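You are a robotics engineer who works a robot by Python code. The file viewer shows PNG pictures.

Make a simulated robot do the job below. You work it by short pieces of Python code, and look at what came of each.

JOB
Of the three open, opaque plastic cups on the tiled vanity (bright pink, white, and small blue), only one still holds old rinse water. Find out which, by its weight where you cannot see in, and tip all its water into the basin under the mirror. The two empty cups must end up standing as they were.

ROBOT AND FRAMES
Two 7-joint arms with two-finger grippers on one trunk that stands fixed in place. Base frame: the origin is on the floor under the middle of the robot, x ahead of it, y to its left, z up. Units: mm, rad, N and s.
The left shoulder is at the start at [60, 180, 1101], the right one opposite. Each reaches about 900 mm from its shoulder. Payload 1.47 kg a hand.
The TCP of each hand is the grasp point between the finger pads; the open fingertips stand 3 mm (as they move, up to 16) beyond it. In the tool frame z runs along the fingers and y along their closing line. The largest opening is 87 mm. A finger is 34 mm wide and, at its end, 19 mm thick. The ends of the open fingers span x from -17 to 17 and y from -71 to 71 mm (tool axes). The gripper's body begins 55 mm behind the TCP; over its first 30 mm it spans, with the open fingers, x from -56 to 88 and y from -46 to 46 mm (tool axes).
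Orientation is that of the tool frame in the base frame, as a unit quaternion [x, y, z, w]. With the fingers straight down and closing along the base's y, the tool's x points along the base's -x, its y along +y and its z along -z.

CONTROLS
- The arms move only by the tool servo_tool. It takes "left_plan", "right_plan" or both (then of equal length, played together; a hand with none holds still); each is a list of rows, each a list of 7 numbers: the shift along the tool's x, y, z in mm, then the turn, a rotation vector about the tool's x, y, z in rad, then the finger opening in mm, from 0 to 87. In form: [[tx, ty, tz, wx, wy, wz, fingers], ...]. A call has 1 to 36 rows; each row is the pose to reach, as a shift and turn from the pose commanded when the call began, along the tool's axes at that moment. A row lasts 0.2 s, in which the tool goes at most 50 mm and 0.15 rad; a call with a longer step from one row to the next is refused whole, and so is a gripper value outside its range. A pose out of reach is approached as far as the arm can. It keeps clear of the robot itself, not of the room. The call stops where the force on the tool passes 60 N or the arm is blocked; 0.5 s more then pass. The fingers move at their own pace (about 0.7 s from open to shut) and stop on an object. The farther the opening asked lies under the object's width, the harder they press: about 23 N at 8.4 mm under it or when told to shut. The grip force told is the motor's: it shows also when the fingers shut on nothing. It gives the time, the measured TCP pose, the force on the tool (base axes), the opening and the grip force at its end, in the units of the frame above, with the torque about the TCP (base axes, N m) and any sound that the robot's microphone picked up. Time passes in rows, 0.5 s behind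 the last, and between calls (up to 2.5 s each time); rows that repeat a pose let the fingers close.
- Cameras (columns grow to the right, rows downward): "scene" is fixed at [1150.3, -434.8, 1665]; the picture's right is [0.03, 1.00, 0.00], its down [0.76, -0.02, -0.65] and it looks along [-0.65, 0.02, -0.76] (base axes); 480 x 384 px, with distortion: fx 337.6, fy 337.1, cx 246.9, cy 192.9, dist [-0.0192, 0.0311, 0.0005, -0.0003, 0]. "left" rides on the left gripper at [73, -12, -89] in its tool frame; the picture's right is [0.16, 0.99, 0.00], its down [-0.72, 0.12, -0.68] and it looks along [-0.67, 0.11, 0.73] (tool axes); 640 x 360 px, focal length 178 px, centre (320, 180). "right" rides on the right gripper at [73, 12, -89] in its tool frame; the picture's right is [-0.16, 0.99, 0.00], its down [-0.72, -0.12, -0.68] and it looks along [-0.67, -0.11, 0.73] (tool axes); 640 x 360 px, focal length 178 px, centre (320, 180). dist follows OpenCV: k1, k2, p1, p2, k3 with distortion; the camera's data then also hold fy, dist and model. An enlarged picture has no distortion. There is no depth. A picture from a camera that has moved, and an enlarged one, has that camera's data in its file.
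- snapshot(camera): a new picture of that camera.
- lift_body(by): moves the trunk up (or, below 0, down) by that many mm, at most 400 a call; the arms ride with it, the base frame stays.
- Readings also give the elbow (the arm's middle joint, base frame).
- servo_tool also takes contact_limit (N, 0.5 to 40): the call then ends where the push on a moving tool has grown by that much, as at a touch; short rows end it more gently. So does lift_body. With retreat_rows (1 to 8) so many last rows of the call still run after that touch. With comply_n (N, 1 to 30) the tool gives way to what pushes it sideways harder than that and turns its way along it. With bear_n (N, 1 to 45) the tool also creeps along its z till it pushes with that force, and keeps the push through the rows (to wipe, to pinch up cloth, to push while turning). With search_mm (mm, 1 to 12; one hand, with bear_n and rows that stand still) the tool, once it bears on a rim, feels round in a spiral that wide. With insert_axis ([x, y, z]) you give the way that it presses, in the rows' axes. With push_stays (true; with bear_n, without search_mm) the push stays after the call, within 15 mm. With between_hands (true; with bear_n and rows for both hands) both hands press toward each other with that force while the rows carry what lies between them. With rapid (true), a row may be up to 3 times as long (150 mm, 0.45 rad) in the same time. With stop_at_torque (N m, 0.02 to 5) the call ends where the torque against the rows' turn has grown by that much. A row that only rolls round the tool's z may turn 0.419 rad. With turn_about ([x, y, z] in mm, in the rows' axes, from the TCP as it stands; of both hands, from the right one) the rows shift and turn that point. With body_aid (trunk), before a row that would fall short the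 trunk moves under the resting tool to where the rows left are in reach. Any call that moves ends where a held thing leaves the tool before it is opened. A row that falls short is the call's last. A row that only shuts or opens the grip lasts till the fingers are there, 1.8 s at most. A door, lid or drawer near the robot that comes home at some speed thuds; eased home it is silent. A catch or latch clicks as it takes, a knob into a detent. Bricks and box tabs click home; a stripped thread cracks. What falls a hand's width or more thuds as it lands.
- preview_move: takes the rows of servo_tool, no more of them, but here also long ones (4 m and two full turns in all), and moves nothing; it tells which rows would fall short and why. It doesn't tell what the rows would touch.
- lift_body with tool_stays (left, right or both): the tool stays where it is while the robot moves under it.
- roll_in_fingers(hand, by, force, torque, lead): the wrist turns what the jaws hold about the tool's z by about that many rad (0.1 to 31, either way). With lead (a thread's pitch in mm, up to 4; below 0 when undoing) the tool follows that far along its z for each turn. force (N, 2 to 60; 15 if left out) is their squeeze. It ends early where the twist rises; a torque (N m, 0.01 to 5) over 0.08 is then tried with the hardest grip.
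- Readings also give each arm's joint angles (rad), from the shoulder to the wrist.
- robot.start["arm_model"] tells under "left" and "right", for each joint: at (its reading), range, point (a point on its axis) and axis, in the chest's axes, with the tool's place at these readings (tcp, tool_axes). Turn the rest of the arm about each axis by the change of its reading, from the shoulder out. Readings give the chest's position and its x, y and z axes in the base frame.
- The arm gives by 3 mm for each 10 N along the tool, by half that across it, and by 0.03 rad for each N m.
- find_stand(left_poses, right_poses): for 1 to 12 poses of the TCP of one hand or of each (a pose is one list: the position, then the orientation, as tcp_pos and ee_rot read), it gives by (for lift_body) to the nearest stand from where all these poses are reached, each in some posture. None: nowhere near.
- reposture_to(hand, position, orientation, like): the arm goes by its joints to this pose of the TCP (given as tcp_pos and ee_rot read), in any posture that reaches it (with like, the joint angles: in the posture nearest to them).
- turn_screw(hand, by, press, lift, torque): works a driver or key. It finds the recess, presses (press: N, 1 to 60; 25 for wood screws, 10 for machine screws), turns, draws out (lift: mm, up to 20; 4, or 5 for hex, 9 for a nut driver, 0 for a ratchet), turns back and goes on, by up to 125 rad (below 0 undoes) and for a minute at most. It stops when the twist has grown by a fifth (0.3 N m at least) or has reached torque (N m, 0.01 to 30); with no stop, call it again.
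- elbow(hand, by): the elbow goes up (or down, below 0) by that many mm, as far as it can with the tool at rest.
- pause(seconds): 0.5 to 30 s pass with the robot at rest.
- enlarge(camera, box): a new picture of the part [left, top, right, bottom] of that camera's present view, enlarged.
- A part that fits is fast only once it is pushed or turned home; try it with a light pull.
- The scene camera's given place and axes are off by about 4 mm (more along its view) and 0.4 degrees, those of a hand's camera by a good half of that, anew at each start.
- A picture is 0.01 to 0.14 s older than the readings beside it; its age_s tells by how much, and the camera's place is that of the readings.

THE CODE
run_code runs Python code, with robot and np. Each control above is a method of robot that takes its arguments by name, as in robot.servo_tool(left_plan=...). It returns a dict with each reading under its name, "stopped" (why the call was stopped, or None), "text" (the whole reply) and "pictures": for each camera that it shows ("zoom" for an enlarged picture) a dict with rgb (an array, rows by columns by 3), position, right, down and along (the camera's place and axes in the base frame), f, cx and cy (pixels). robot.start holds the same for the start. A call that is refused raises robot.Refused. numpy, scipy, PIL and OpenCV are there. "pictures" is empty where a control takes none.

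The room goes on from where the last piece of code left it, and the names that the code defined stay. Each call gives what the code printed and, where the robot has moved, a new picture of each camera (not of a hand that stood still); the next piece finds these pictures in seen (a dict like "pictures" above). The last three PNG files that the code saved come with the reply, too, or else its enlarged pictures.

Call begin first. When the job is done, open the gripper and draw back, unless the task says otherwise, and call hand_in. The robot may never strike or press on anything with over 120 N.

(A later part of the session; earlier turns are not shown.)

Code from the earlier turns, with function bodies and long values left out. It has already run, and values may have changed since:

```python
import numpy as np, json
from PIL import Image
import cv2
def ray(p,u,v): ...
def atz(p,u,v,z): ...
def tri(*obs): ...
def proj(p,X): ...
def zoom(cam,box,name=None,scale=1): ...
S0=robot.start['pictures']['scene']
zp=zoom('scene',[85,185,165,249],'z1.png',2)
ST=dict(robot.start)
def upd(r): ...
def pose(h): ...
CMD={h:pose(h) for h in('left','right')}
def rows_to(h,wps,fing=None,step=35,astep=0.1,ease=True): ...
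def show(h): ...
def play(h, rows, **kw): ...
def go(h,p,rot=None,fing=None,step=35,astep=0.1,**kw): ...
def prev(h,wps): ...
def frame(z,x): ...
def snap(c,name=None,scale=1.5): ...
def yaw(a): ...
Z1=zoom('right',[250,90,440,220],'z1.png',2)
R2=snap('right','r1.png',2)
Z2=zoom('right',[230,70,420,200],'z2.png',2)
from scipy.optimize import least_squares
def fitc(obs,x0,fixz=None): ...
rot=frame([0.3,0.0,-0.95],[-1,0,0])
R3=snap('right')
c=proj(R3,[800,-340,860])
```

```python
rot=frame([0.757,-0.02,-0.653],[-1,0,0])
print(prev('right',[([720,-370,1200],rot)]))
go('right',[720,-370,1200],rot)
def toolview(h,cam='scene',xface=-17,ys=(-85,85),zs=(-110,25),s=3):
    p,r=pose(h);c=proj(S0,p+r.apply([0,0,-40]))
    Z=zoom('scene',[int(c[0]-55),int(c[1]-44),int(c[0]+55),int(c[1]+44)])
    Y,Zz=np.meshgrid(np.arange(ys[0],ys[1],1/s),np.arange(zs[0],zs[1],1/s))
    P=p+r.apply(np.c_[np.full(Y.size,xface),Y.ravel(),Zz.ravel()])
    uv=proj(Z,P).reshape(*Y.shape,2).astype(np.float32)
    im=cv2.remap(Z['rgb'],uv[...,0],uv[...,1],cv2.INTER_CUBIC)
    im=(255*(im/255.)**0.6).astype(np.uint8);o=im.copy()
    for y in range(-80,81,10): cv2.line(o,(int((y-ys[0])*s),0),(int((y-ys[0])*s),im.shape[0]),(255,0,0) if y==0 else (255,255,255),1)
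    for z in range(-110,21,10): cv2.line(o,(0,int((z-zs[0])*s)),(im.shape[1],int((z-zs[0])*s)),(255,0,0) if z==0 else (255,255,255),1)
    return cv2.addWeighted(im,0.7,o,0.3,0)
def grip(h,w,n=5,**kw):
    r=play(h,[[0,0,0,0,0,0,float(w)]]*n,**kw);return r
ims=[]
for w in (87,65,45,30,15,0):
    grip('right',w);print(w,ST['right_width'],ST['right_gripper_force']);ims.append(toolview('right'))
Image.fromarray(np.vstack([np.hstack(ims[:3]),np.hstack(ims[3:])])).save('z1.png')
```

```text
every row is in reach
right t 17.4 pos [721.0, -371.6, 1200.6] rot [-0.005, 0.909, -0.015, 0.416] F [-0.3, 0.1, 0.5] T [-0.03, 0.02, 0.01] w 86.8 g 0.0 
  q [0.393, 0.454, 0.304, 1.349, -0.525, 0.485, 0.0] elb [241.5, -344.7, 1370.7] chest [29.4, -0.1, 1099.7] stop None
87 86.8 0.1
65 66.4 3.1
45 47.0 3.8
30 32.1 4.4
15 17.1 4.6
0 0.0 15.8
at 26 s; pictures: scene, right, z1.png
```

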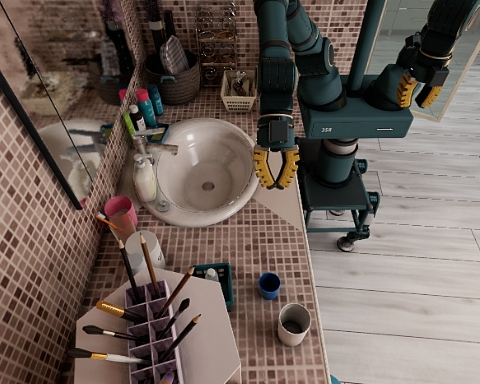

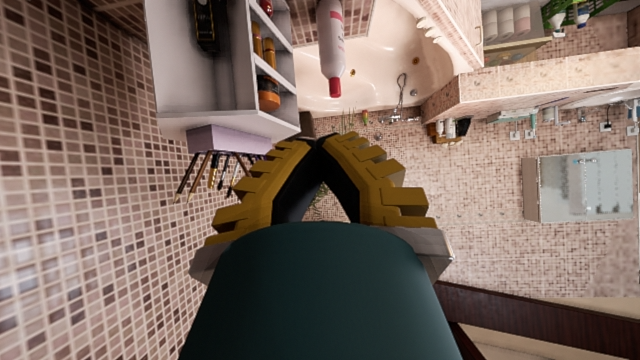

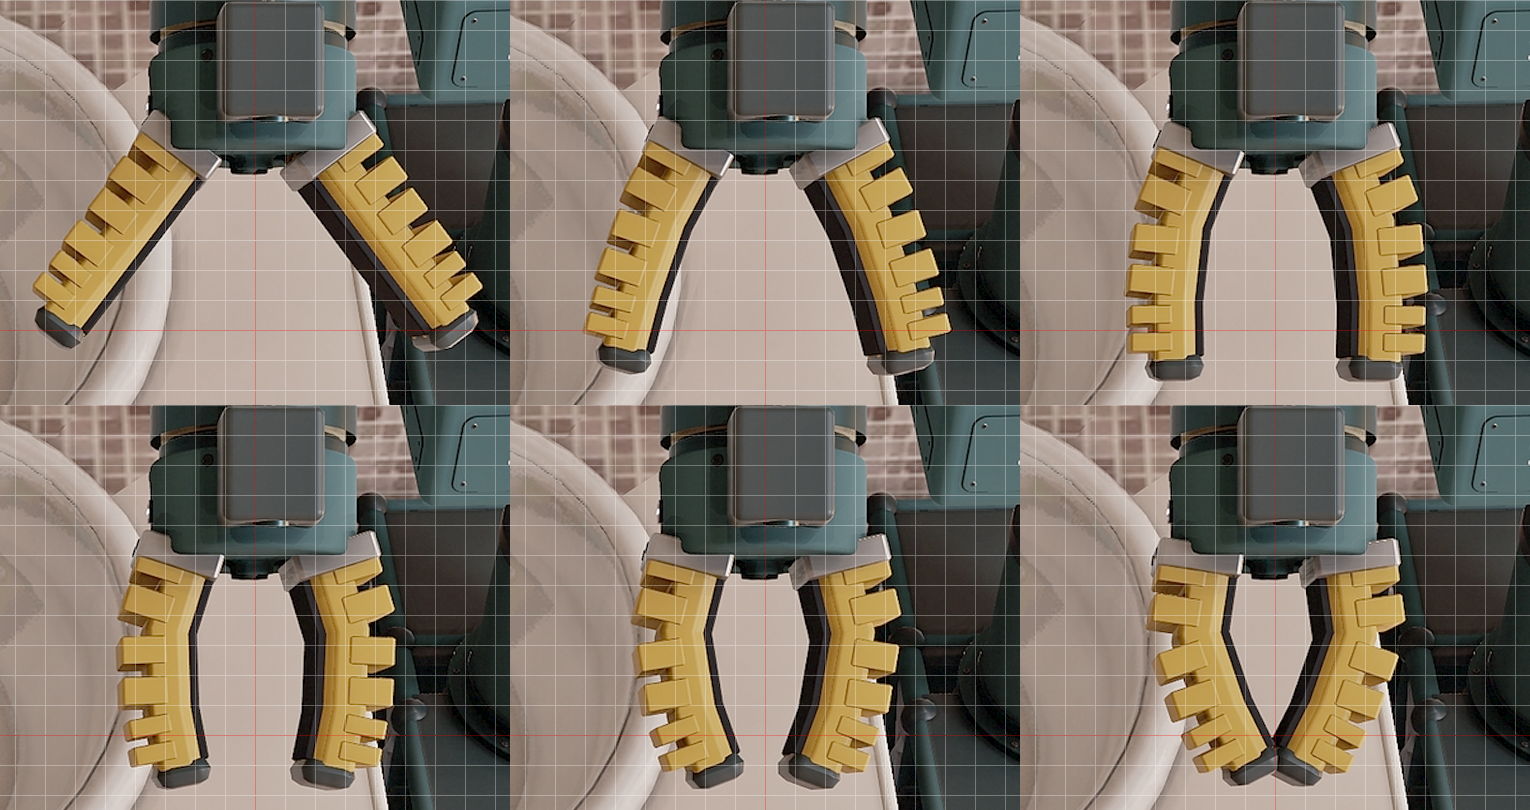

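```python
def pinch_rot(psi,al):
    psi,al=np.radians([psi,al]);n=np.array([np.cos(psi),np.sin(psi),0])
    return frame(-(np.sin(al)*n+np.cos(al)*np.array([0,0,1])),[np.sin(psi),-np.cos(psi),0])
G=pinch_rot(100,22)
wps=[([520,-480,1150],yaw(-20)),([500,-560,1120],yaw(-95)),([520,-660,1060],G),([533,-745,980],G),([533,-750,880],G)]
print(prev('right',wps))
go('right',*wps[0],fing=35)
go('right',*wps[1])
go('right',*wps[2])
R4=snap('right','r1.png',2)
```

```text
every row is in reach
right t 29.7 pos [519.4, -480.0, 1150.9] rot [0.175, 0.985, 0.0, 0.002] F [0.0, 0.4, -0.6] T [-0.01, 0.01, 0.02] w 36.7 g 3.9 
  q [0.55, 0.361, 0.197, 1.318, -0.403, 1.349, 0.047] elb [203.6, -365.8, 1379.9] chest [30.9, 1.2, 1100.5] stop None
right t 34.0 pos [500.7, -560.0, 1120.2] rot [0.737, 0.676, 0.0, 0.0] F [-0.5, -0.8, 0.3] T [0.0, 0.05, -0.02] w 36.7 g 4.5 
  q [0.531, 0.435, -0.066, 1.203, -0.271, 1.314, 1.11] elb [219.4, -376.2, 1362.3] chest [31.0, 1.2, 1100.5] stop None
right t 38.5 pos [520.3, -660.5, 1060.3] rot [0.978, 0.085, 0.018, 0.189] F [-0.4, 0.6, 0.1] T [0.01, -0.01, 0.01] w 36.7 g 4.4 
  q [0.41, 0.578, -0.405, 1.19, -0.349, 0.892, 2.41] elb [263.7, -376.1, 1332.7] chest [30.9, 1.2, 1100.5] stop None
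at 39 s; pictures: scene, right, r1.png
```

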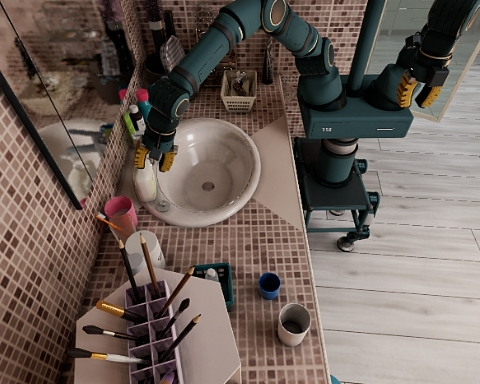

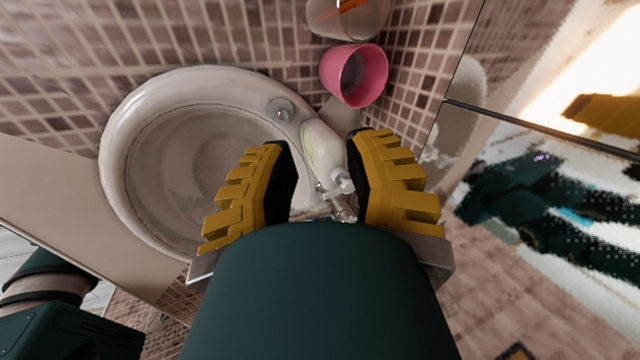

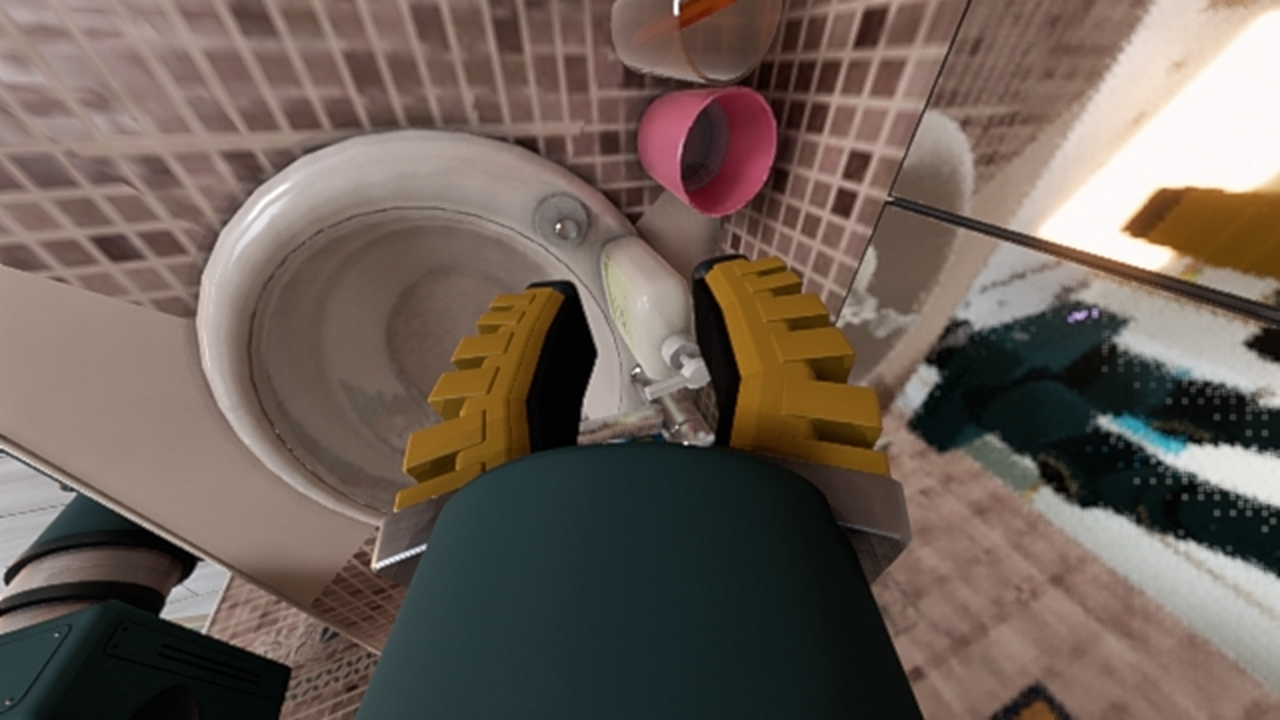

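```python
Z4=zoom('right',[280,10,430,130],'z1.png',2)
def pinkmask(p):
    h=cv2.cvtColor(p['rgb'],cv2.COLOR_RGB2HSV)
    m=(((h[...,0]>160)|(h[...,0]<2))&(h[...,1]>95)&(h[...,2]>50)).astype(np.uint8)
    m=cv2.morphologyEx(m,cv2.MORPH_OPEN,np.ones((3,3)))
    n,l,s,c=cv2.connectedComponentsWithStats(m);k=1+np.argmax(s[1:,4])
    pts=np.argwhere(l==k)[:,::-1].astype(np.int32)
    return cv2.convexHull(pts)[:,0].astype(float)
th=np.linspace(0,2*np.pi,72,endpoint=False)
def circ(c,r,z): return np.c_[c[0]+r*np.cos(th),c[1]+r*np.sin(th),np.full(len(th),z)]
dirs=np.c_[np.cos(th[::2]),np.sin(th[::2])]
def fitcup(views,x0):
    H=[(pinkmask(p)@dirs.T).max(0) for p in views]
    def f(x):
        P=np.vstack([circ(x,x[3],x[2]),circ(x,x[5],x[4])])
        return np.concatenate([((proj(p,P)@dirs.T).max(0)-h)*np.linalg.norm(p['position']-P.mean(0))/p['f'] for p,h in zip(views,H)])
    o=least_squares(f,x0,loss='soft_l1');return o.x.round(1),np.abs(o.fun).max().round(1)
print(fitcup([Z1,Z2,Z4],[540,-789,904,39,810,33]))
print(fitcup([Z2,Z4],[540,-789,904,39,810,33]))
# basin inner line
bs=[(R4,2,[(248,340),(270,270),(330,222),(410,207),(490,221),(560,262),(610,335),(262,405),(320,478)]),(R2,2,[(580,180),(570,100),(530,15),(555,235),(490,275),(410,290),(300,270),(170,200),(80,80)])]
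print(fitc(bs,[290,-560,830,190]))
for p,s,pts in bs: print([atz(p,u/s,v/s,828).round()[:2].tolist() for u,v in pts])
print([atz(S0,u,v,828).round()[:2].tolist() for u,v in [(254,170),(240,135),(205,124),(172,135),(157,170),(175,205),(210,212),(243,197)]])
```

```text
(array([ 540.7, -792.2,  900.4,   41.4,  804.8,   34.2]), np.float64(2.6))
(array([ 537.9, -804.2,  884.9,   43.6,  786.1,   37.1]), np.float64(1.3))
(array([ 263.5, -551.2,  792.6,  219.2]), np.float64(39.2))
[[427.0, -427.0], [478.0, -468.0], [506.0, -517.0], [510.0, -570.0], [494.0, -623.0], [451.0, -674.0], [357.0, -718.0], [364.0, -402.0], [258.0, -394.0]]
[[492.0, -629.0], [502.0, -563.0], [486.0, -505.0], [449.0, -680.0], [353.0, -717.0], [243.0, -721.0], [126.0, -674.0], [54.0, -579.0], [81.0, -481.0]]
[[325.0, -388.0], [135.0, -434.0], [63.0, -573.0], [128.0, -696.0], [316.0, -726.0], [474.0, -645.0], [505.0, -533.0], [447.0, -429.0]]
at 39 s; pictures: z1.png
```

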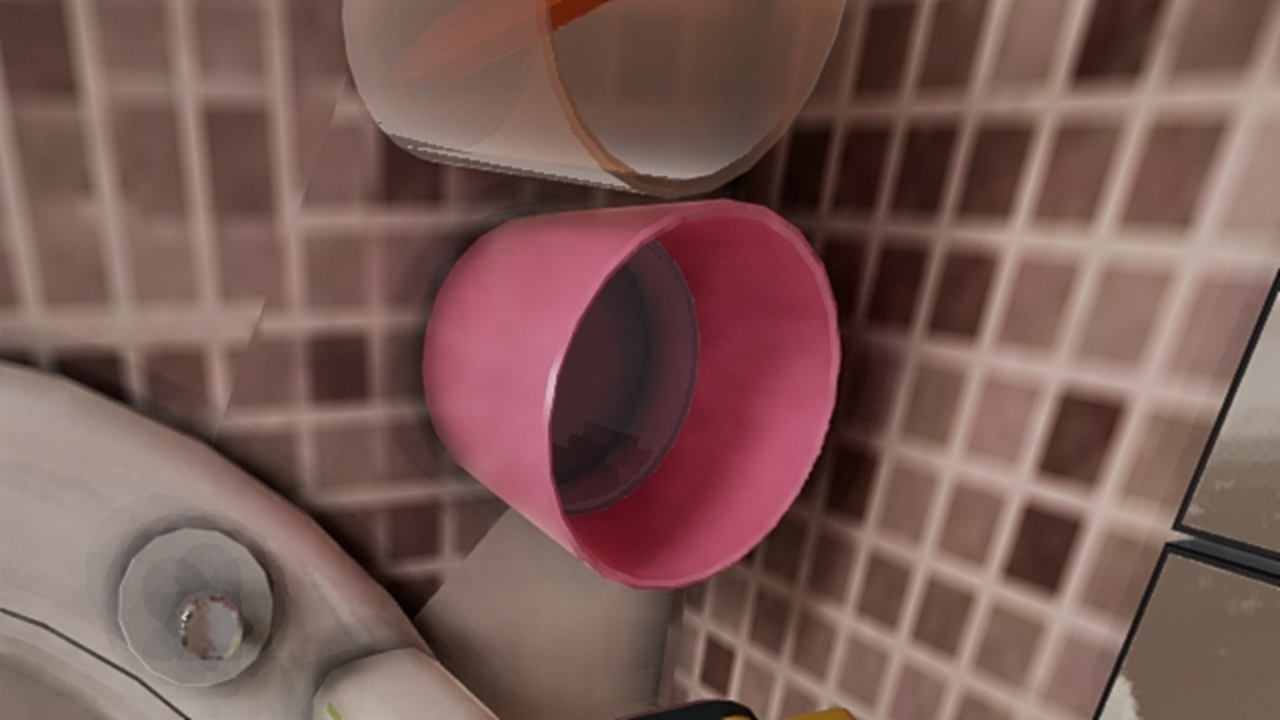

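```python
go('right',[533,-735,975],G,fing=30)
R5=snap('right','r1.png',2)
Z5=zoom('right',[230,0,450,150],'z1.png',2)
print(fitcup([Z1,Z2,Z4,Z5],[540,-789,904,39,810,33]))
print(fitcup([Z4,Z5],[540,-789,904,39,810,33]))
a=zoom('scene',[80,130,200,250],'z2.png',2)
```

```text
right t 40.0 pos [532.6, -736.3, 974.7] rot [0.978, 0.084, 0.018, 0.189] F [-0.3, 0.6, -1.2] T [0.02, -0.02, 0.02] w 31.8 g 4.4 
  q [0.623, 0.86, -0.344, 0.834, -0.234, 0.906, 2.274] elb [292.4, -425.4, 1234.7] chest [31.0, 1.2, 1100.6] stop None
(array([ 540.4, -790.6,  902.5,   41.2,  807.8,   34.4]), np.float64(2.7))
(array([ 543. , -786. ,  912.2,   39.1,  821.3,   32.9]), np.float64(2.9))
at 40 s; pictures: scene, right, r1.png, z1.png, z2.png
```

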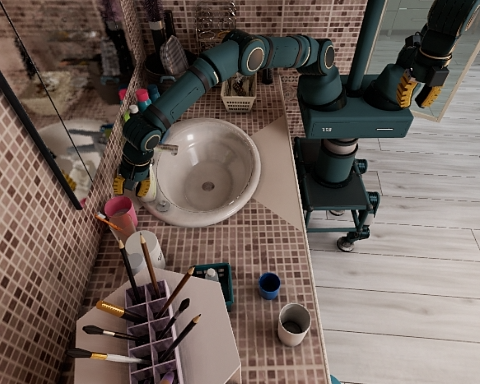

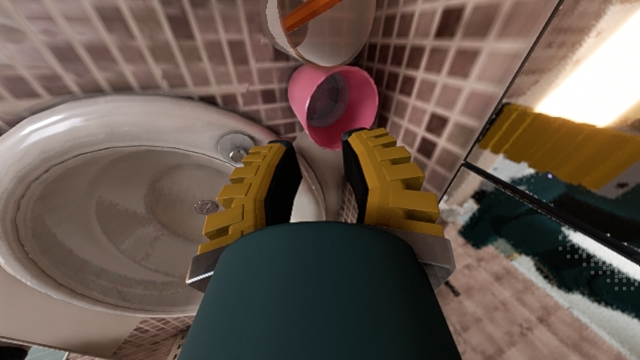

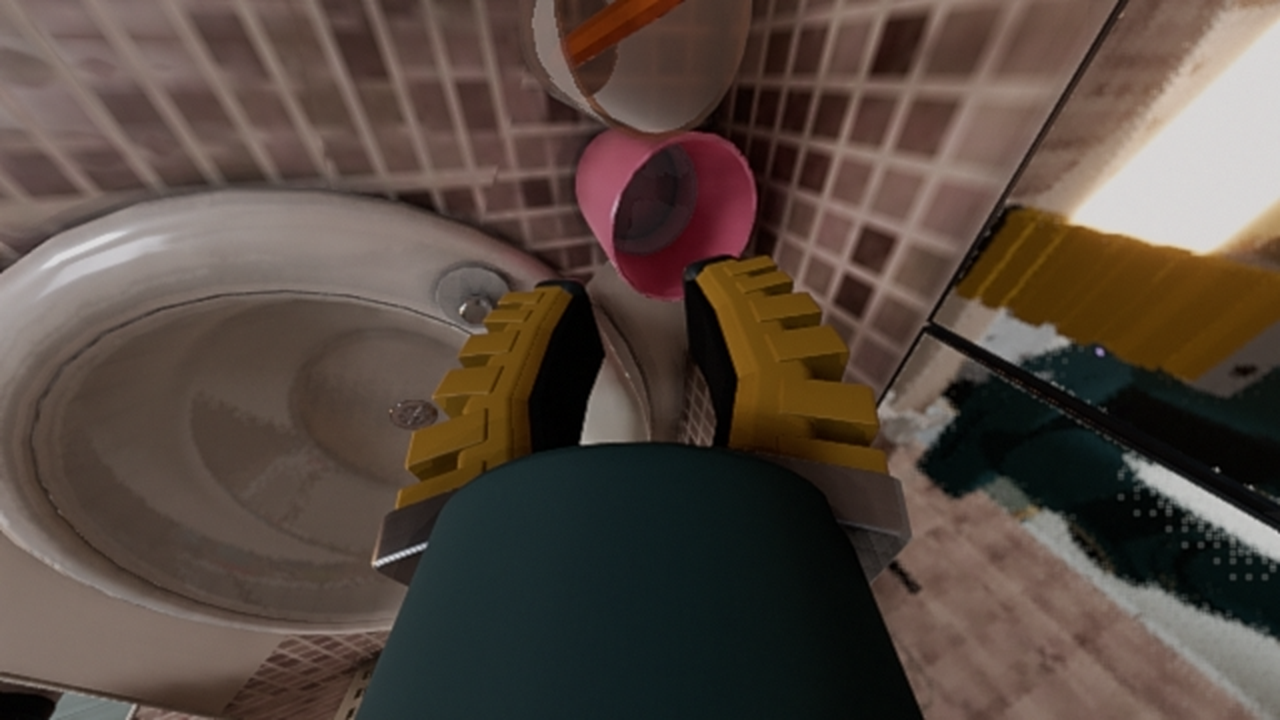

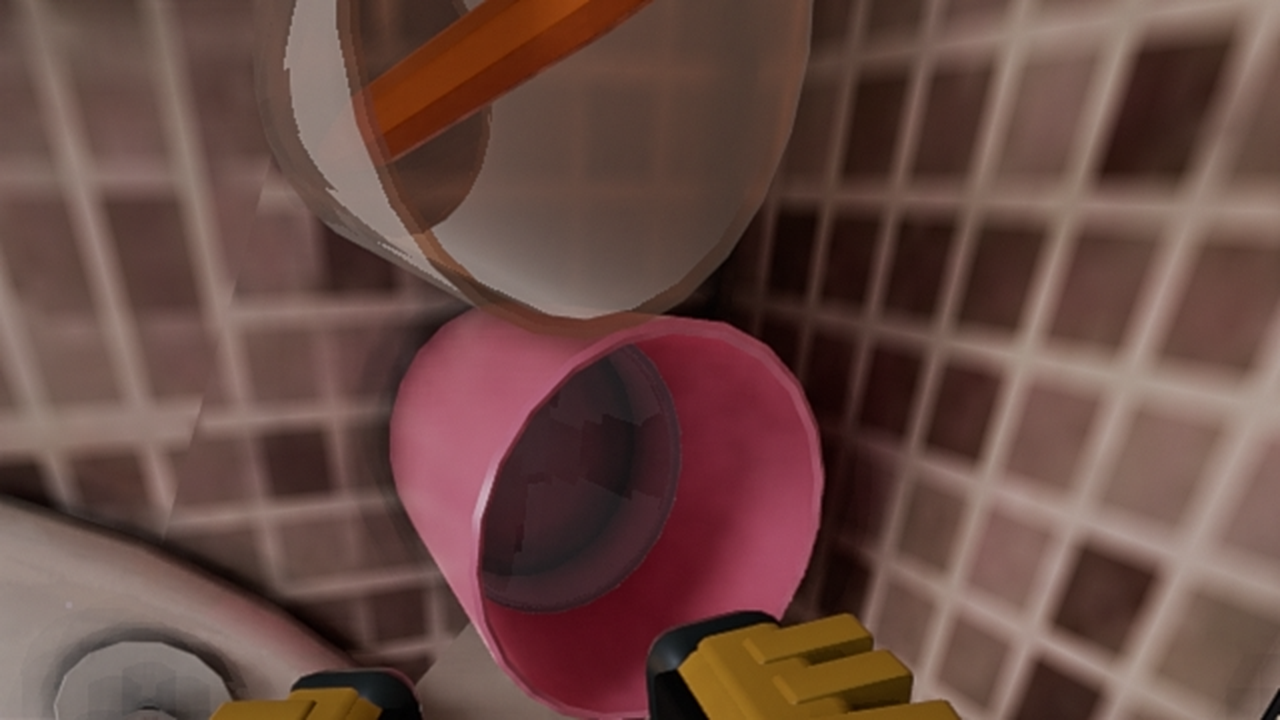

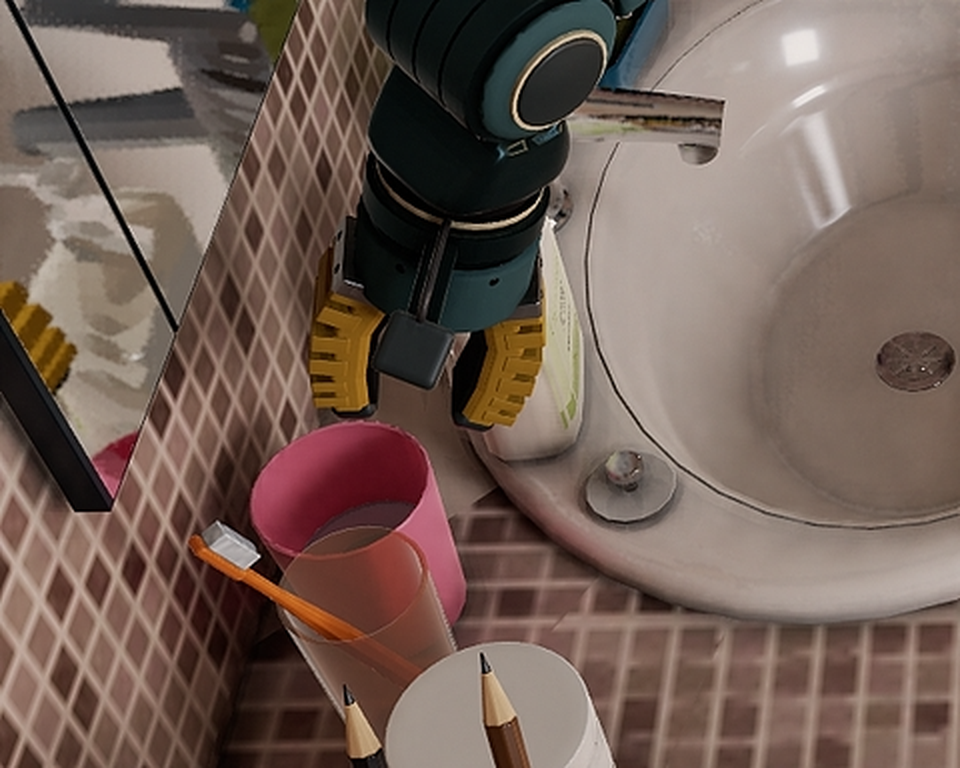

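```python
grip('right',34,3)
go('right',[534.5,-750,935],G,step=15)
go('right',[534.5,-750,915],G,step=5,contact_limit=3)
Z6=zoom('right',[210,30,450,230],'z1.png',2)
a=zoom('scene',[90,165,170,245],'z2.png',2)
p,r=pose('right')
im=cv2.resize(Z6['rgb'],None,fx=2,fy=2)
for P in (circ([541,-789],40,905),circ([541,-789],34,811)):
    for u,v in proj(Z6,P): cv2.circle(im,(int(2*u),int(2*v)),2,(0,255,0),-1)
for t in ([0,0,8],[17,0,8],[-17,0,8]):
    u,v=proj(Z6,p+r.apply(t));cv2.circle(im,(int(2*u),int(2*v)),4,(0,255,255),-1)
Image.fromarray(im).save('z1.png')
```

```text
right t 42.3 pos [534.4, -751.5, 935.4] rot [0.978, 0.085, 0.019, 0.189] F [0.3, -0.3, -0.3] T [-0.02, 0.0, 0.01] w 36.0 g 4.4 
  q [0.674, 0.963, -0.332, 0.728, -0.209, 0.897, 2.253] elb [301.3, -437.1, 1197.3] chest [31.0, 1.2, 1100.5] stop None
right t 43.8 pos [535.2, -750.9, 915.6] rot [0.978, 0.084, 0.019, 0.189] F [-0.4, 0.8, -0.1] T [0.0, 0.02, -0.01] w 36.0 g 4.9 
  q [0.681, 0.993, -0.333, 0.728, -0.206, 0.867, 2.26] elb [305.4, -435.9, 1182.9] chest [31.1, 1.1, 1100.5] stop None
at 44 s; pictures: scene, right, z2.png, z1.png
```

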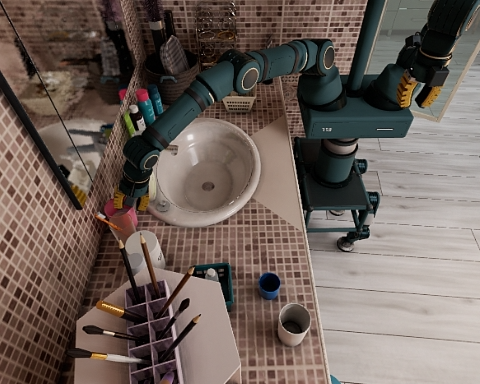

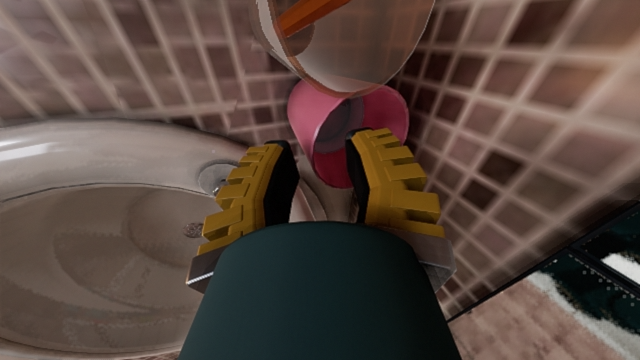

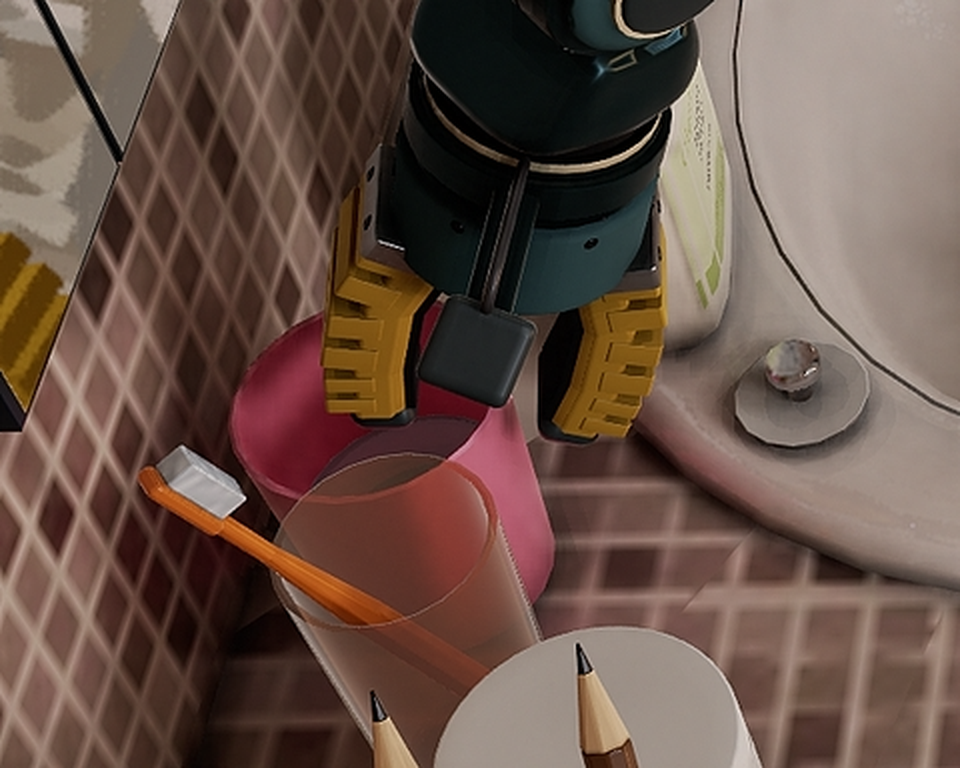

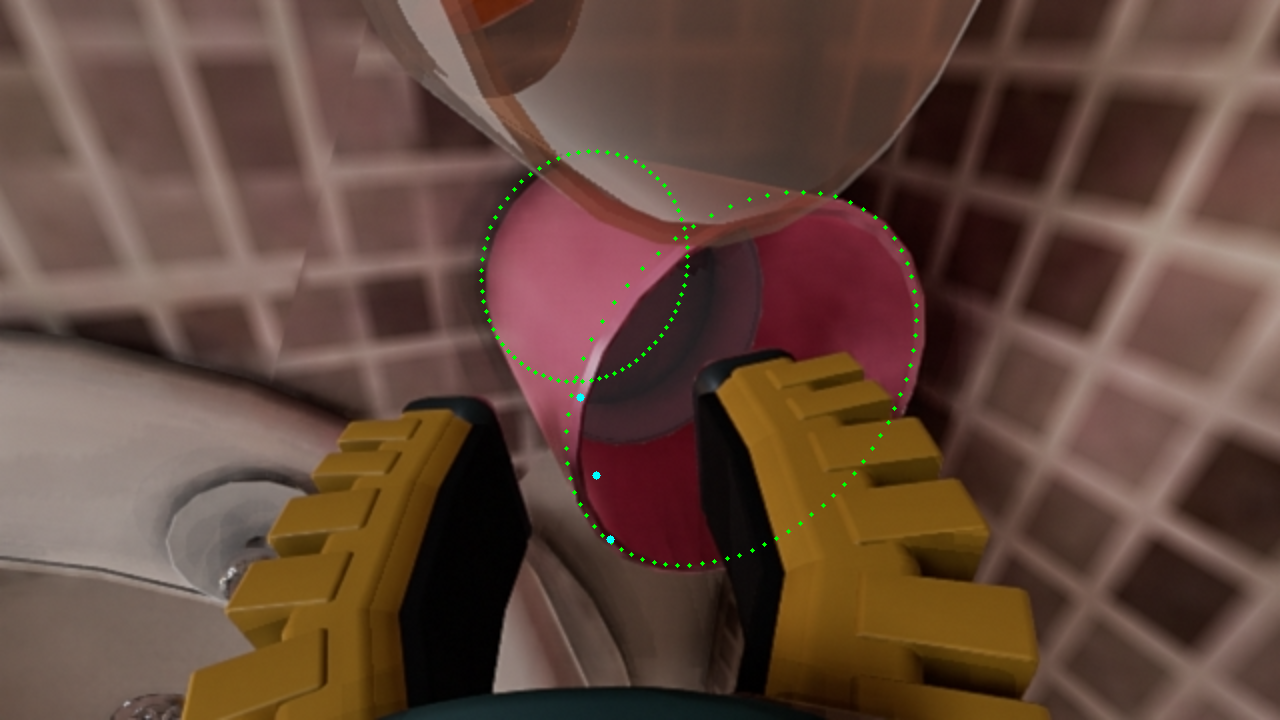

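```python
go('right',[534,-751.5,883],G,step=6,contact_limit=3)
r=upd(robot.pause(seconds=4));show('right');F0=np.array(ST['right_ft_force']);T0=np.array(ST['right_wrist_torque'])
Z7=zoom('right',[210,50,450,250],'z1.png',2)
a=zoom('scene',[90,165,170,245],'z2.png',2)
```

```text
right t 46.0 pos [534.3, -752.0, 882.5] rot [0.978, 0.084, 0.019, 0.189] F [-0.6, 0.0, 0.1] T [-0.03, 0.02, -0.02] w 36.0 g 4.3 
  q [0.698, 1.045, -0.335, 0.712, -0.199, 0.829, 2.265] elb [305.0, -442.6, 1167.6] chest [30.9, 1.3, 1100.5] stop None
right t 50.0 pos [534.5, -752.1, 882.6] rot [0.978, 0.084, 0.019, 0.189] F [-0.6, 0.8, -0.2] T [0.01, 0.01, -0.01] w 36.0 g 4.4 
  q [0.698, 1.045, -0.335, 0.712, -0.199, 0.829, 2.265] elb [306.1, -442.4, 1168.4] chest [31.0, 1.2, 1100.5] stop None
at 50 s; pictures: scene, right, z1.png, z2.png
```

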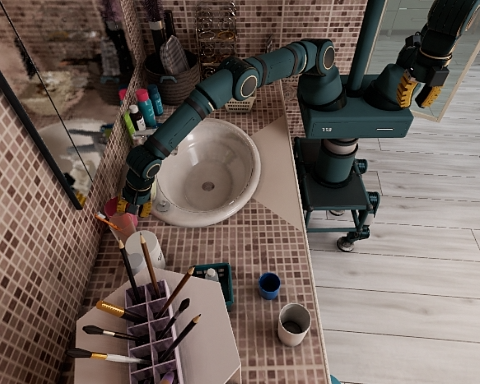

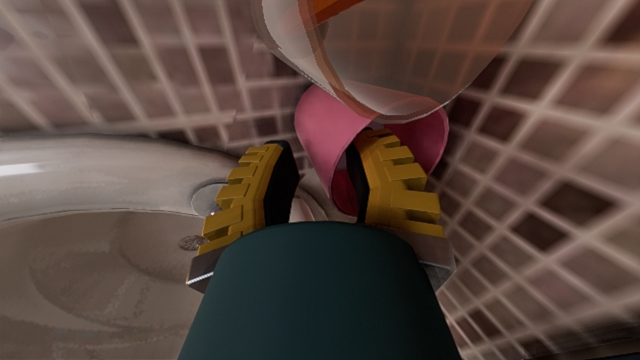

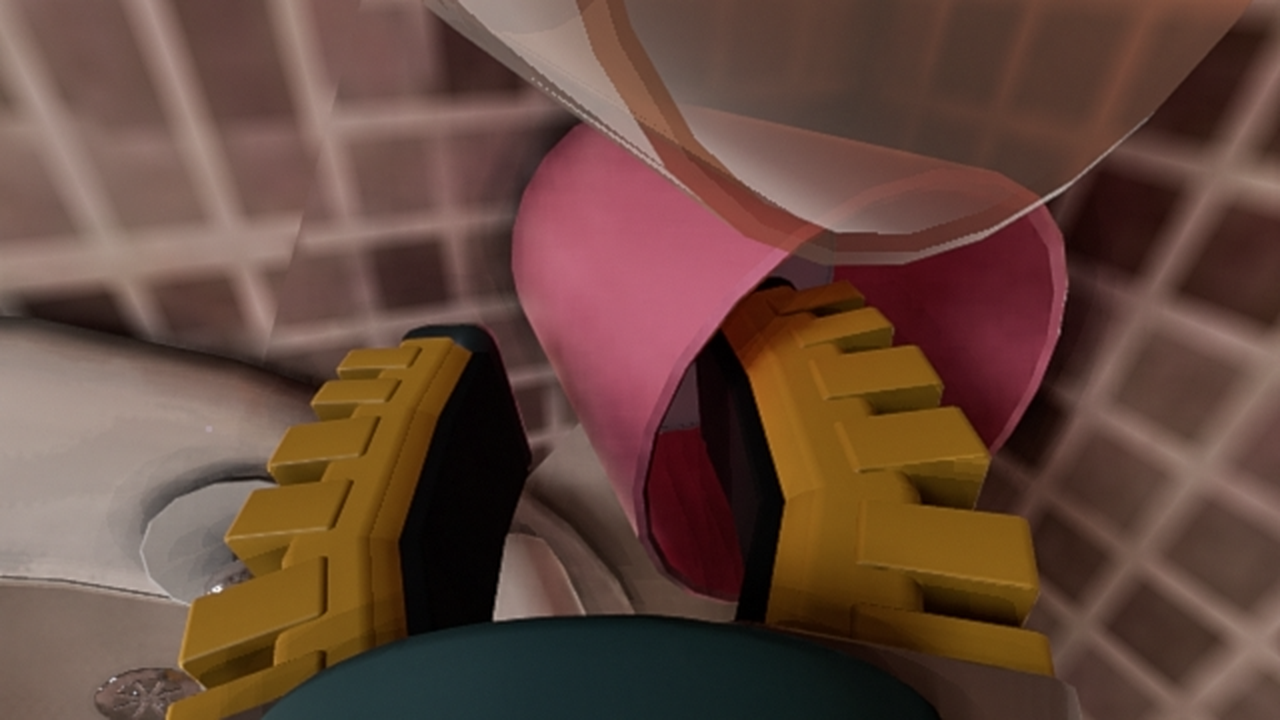

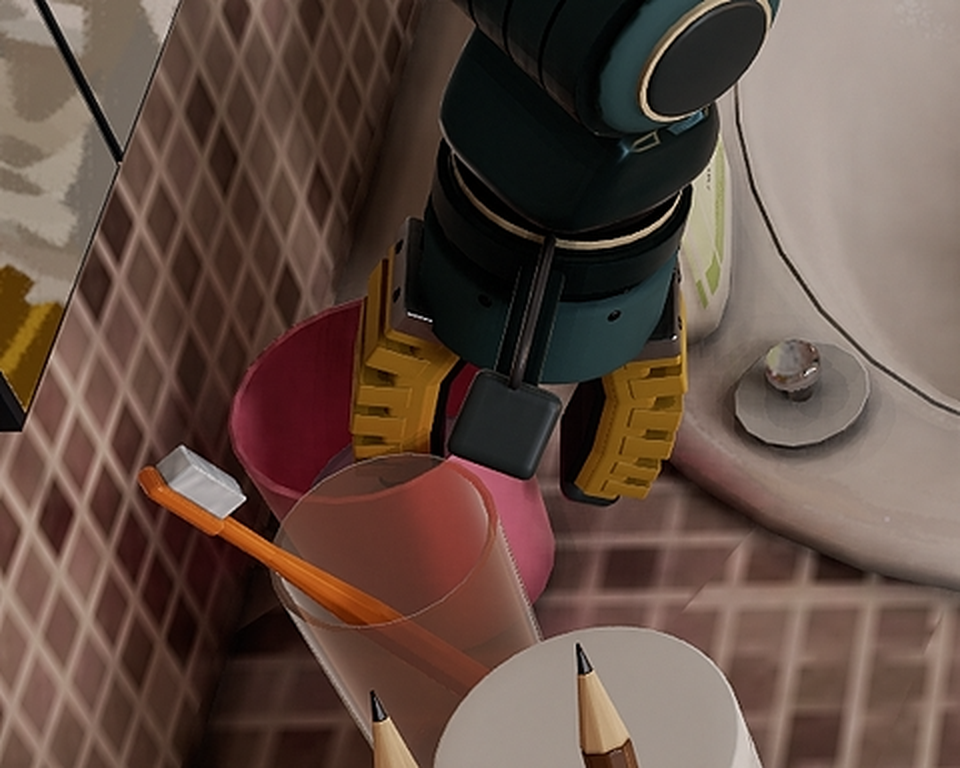

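```python
pts=[(637,490),(650,425),(690,352),(745,290),(1000,177),(1050,205),(1068,270),(1060,335),(1030,405),(995,455),(730,600),(690,597),(650,560)]
for z in(900,903,906): 
    x,e=fitc([(Z7,2,pts)],[541,-789,z,40],fixz=z);p,r=pose('right');print(z,x,e,r.inv().apply([x[0],x[1],z]-p).round(1))
for w in (26,19,13):
    grip('right',w,3);show('right')
Z8=zoom('right',[210,50,450,250],'z1.png',2)
a=zoom('scene',[90,165,170,245],'z2.png',2)
```

```text
900 [ 533.2 -796.2  900.6   44.4] 1.2 [-8.8 46.6 -0.1]
903 [ 536.1 -792.9  903.    42.6] 1.1 [-5.3 45.2 -3.9]
906 [ 538.9 -789.6  907.2   40.7] 1.1 [-2.  43.7 -7.7]
right t 51.2 pos [534.6, -752.1, 882.6] rot [0.978, 0.084, 0.019, 0.189] F [-0.6, 0.8, -0.6] T [-0.01, 0.01, 0.0] w 27.5 g 5.0 
  q [0.698, 1.045, -0.335, 0.712, -0.199, 0.829, 2.265] elb [306.1, -442.4, 1168.4] chest [31.0, 1.2, 1100.5] stop None
right t 52.4 pos [534.5, -752.1, 882.6] rot [0.978, 0.084, 0.019, 0.189] F [0.7, 0.4, 0.8] T [0.03, -0.02, -0.05] w 20.6 g 5.0 
  q [0.698, 1.045, -0.335, 0.712, -0.199, 0.829, 2.265] elb [306.1, -442.4, 1168.4] chest [31.0, 1.2, 1100.5] stop None
right t 53.6 pos [534.5, -752.1, 882.6] rot [0.978, 0.084, 0.019, 0.189] F [-0.6, -0.4, 0.1] T [-0.01, 0.0, 0.04] w 15.2 g 5.0 
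  q [0.698, 1.045, -0.335, 0.712, -0.199, 0.829, 2.265] elb [306.1, -442.4, 1168.4] chest [31.0, 1.2, 1100.5] stop None
at 54 s; pictures: scene, right, z1.png, z2.png
```

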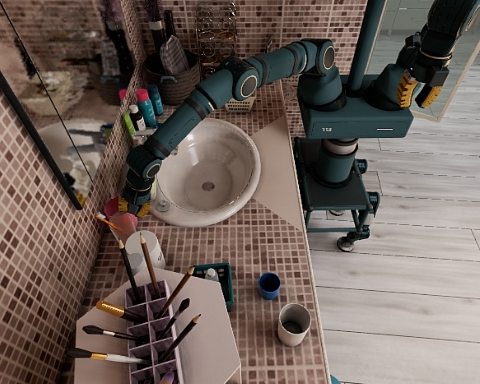

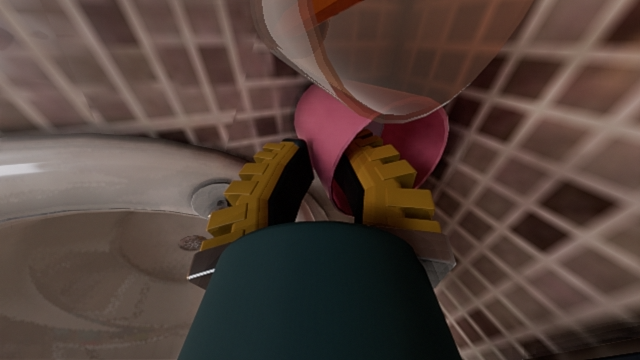

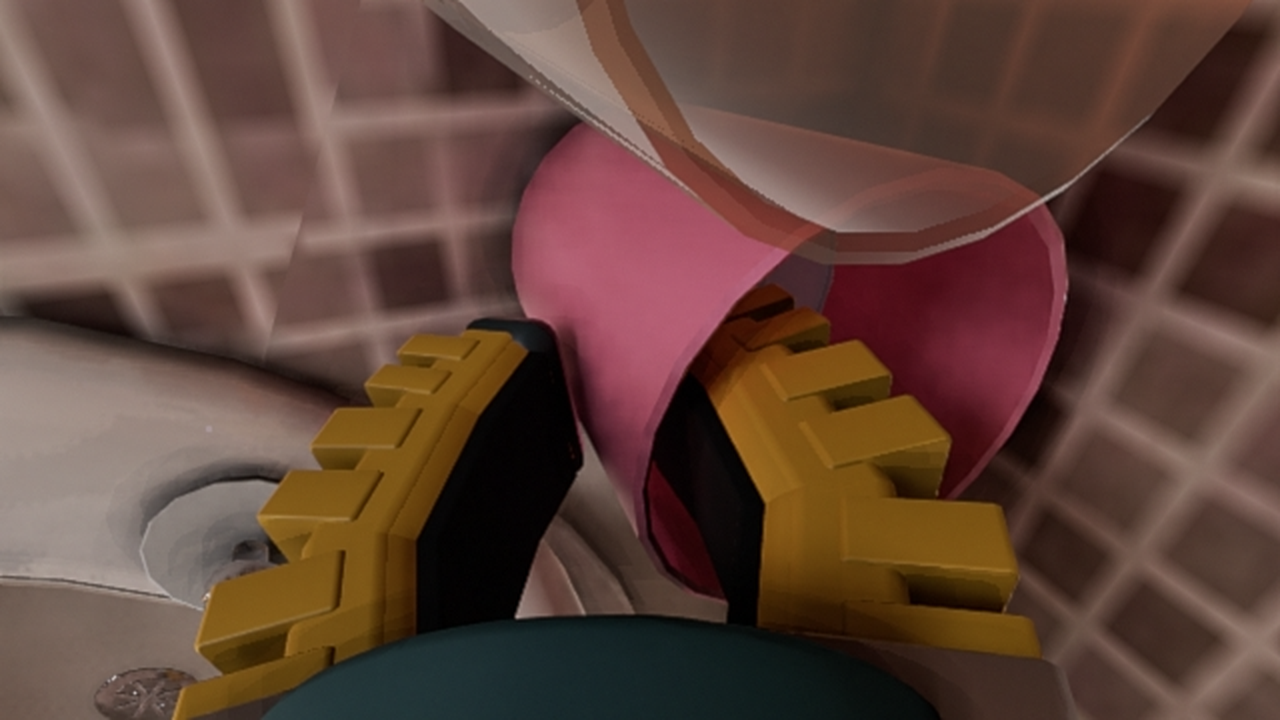

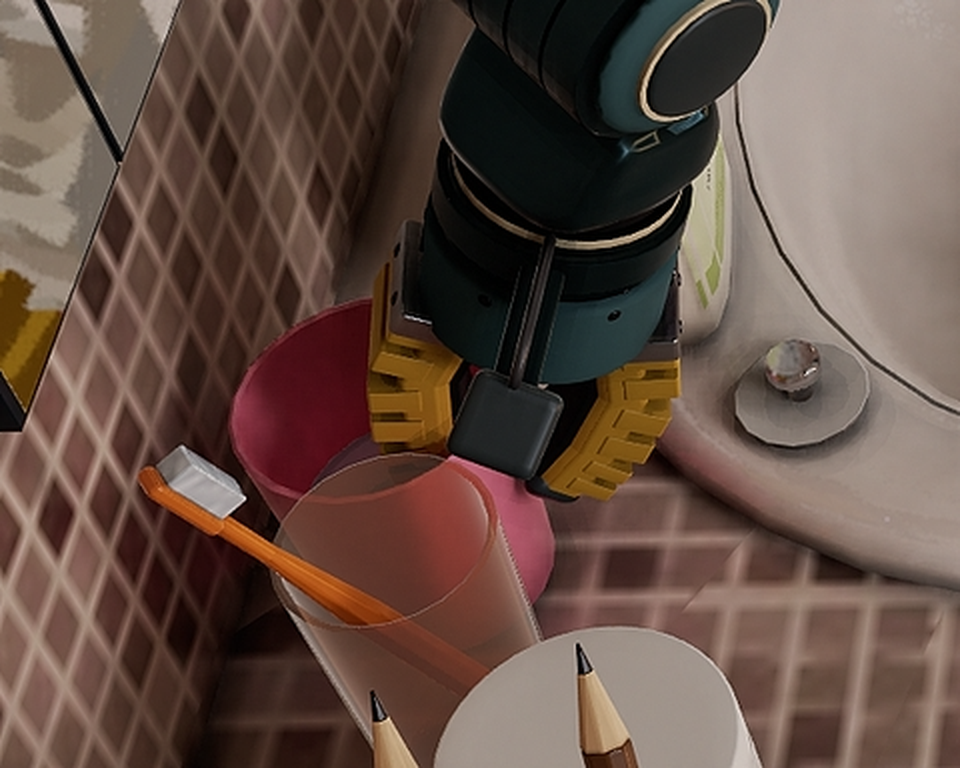

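```python
for w in (9,4,0):
    grip('right',w,4);show('right')
PG=CMD['right'][0].copy()
Z9=zoom('right',[210,50,450,250],'z1.png',2)
a=zoom('scene',[90,165,170,245],'z2.png',2)
```

```text
right t 54.8 pos [534.5, -752.1, 882.6] rot [0.978, 0.084, 0.019, 0.189] F [-0.5, -0.1, -0.1] T [0.02, 0.0, -0.01] w 10.6 g 5.3 
  q [0.698, 1.045, -0.335, 0.712, -0.199, 0.829, 2.265] elb [306.1, -442.4, 1168.4] chest [31.0, 1.2, 1100.5] stop None
right t 56.2 pos [534.4, -752.1, 882.6] rot [0.978, 0.084, 0.019, 0.189] F [-0.1, 0.4, -0.2] T [0.01, 0.0, -0.02] w 6.1 g 5.5 
  q [0.698, 1.045, -0.335, 0.712, -0.199, 0.829, 2.265] elb [306.1, -442.4, 1168.4] chest [31.0, 1.2, 1100.5] stop None
right t 57.6 pos [534.0, -751.5, 882.5] rot [0.978, 0.084, 0.019, 0.188] F [0.7, 0.3, 2.1] T [0.08, -0.01, 0.04] w 1.4 g 21.1 
  q [0.698, 1.044, -0.335, 0.712, -0.199, 0.833, 2.264] elb [308.2, -443.8, 1165.4] chest [30.9, 1.4, 1100.6] stop None
at 58 s; pictures: scene, right, z1.png, z2.png
```

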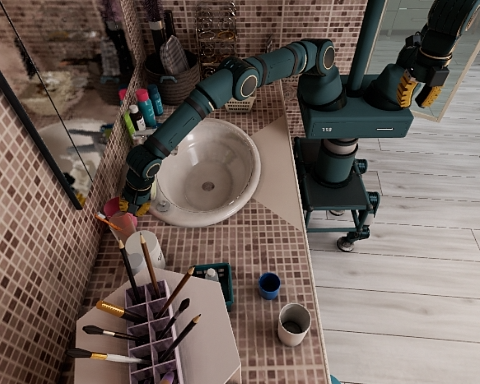

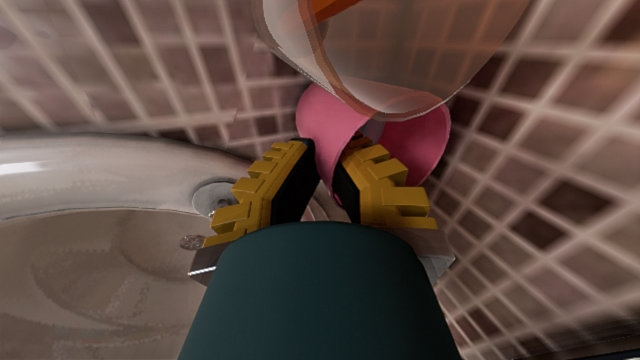

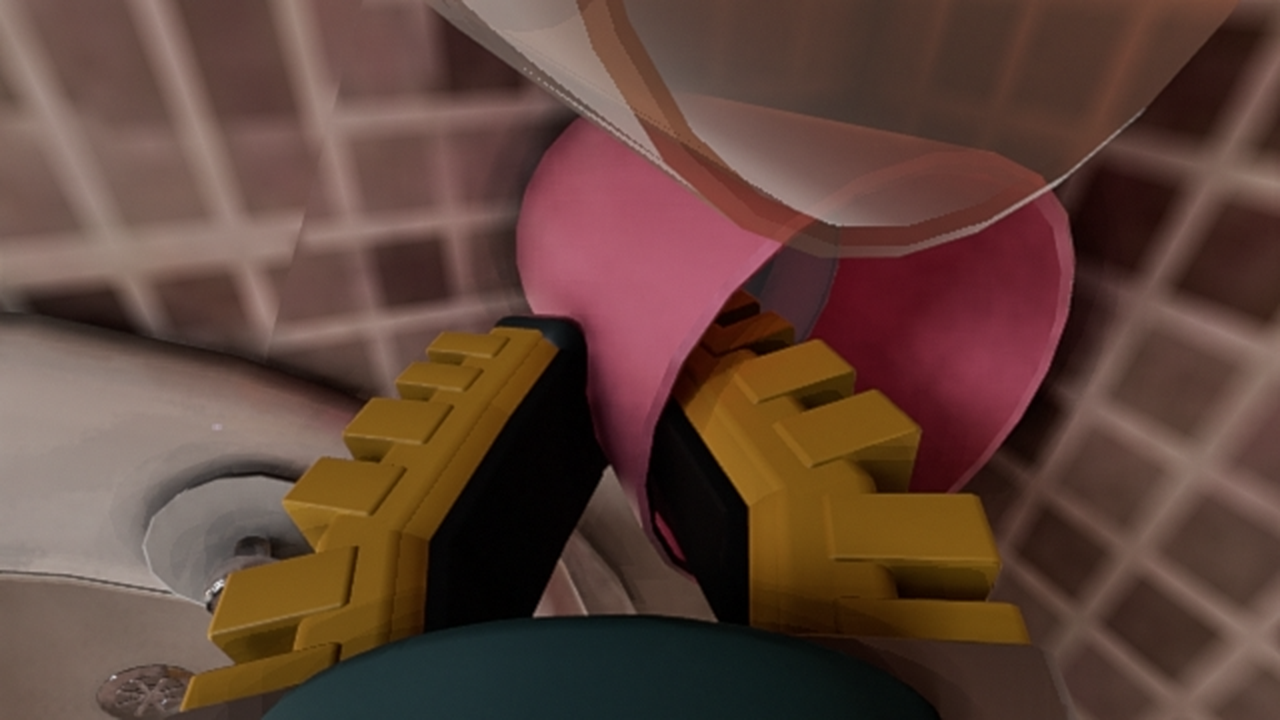

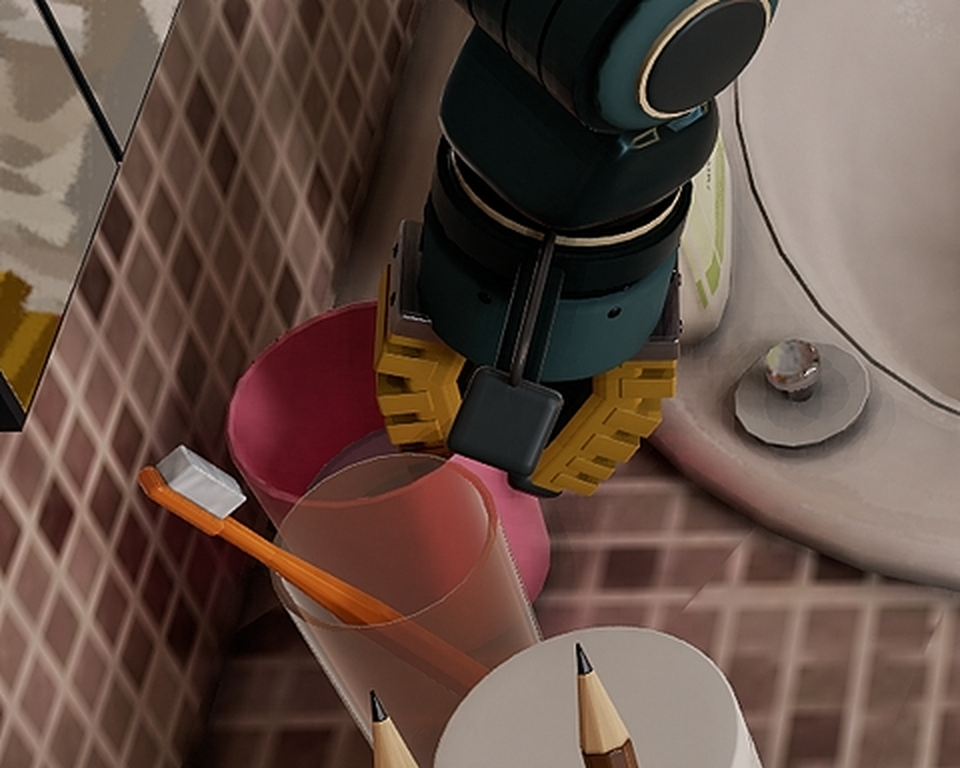

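```python
go('right',PG+[-4,0,15],G,step=3)
r=upd(robot.pause(seconds=6));show('right')
Z10=zoom('right',[210,50,450,250],'z1.png',2)
a=zoom('scene',[90,165,170,245],'z2.png',2)
```

```text
right t 59.7 pos [528.8, -753.0, 896.6] rot [0.978, 0.083, 0.017, 0.191] F [0.6, 0.1, -1.4] T [0.04, 0.04, -0.01] w 0.1 g 20.8 
  q [0.688, 1.005, -0.342, 0.752, -0.202, 0.827, 2.26] elb [303.7, -439.7, 1181.6] chest [31.1, 1.0, 1100.5] stop None
right t 65.7 pos [528.8, -753.0, 896.4] rot [0.978, 0.083, 0.017, 0.191] F [-0.3, 0.0, -1.6] T [0.1, -0.01, -0.04] w 0.1 g 20.2 
  q [0.688, 1.005, -0.342, 0.752, -0.202, 0.826, 2.26] elb [303.7, -439.7, 1181.6] chest [31.1, 1.0, 1100.5] stop None
at 66 s; pictures: scene, right, z1.png, z2.png
```

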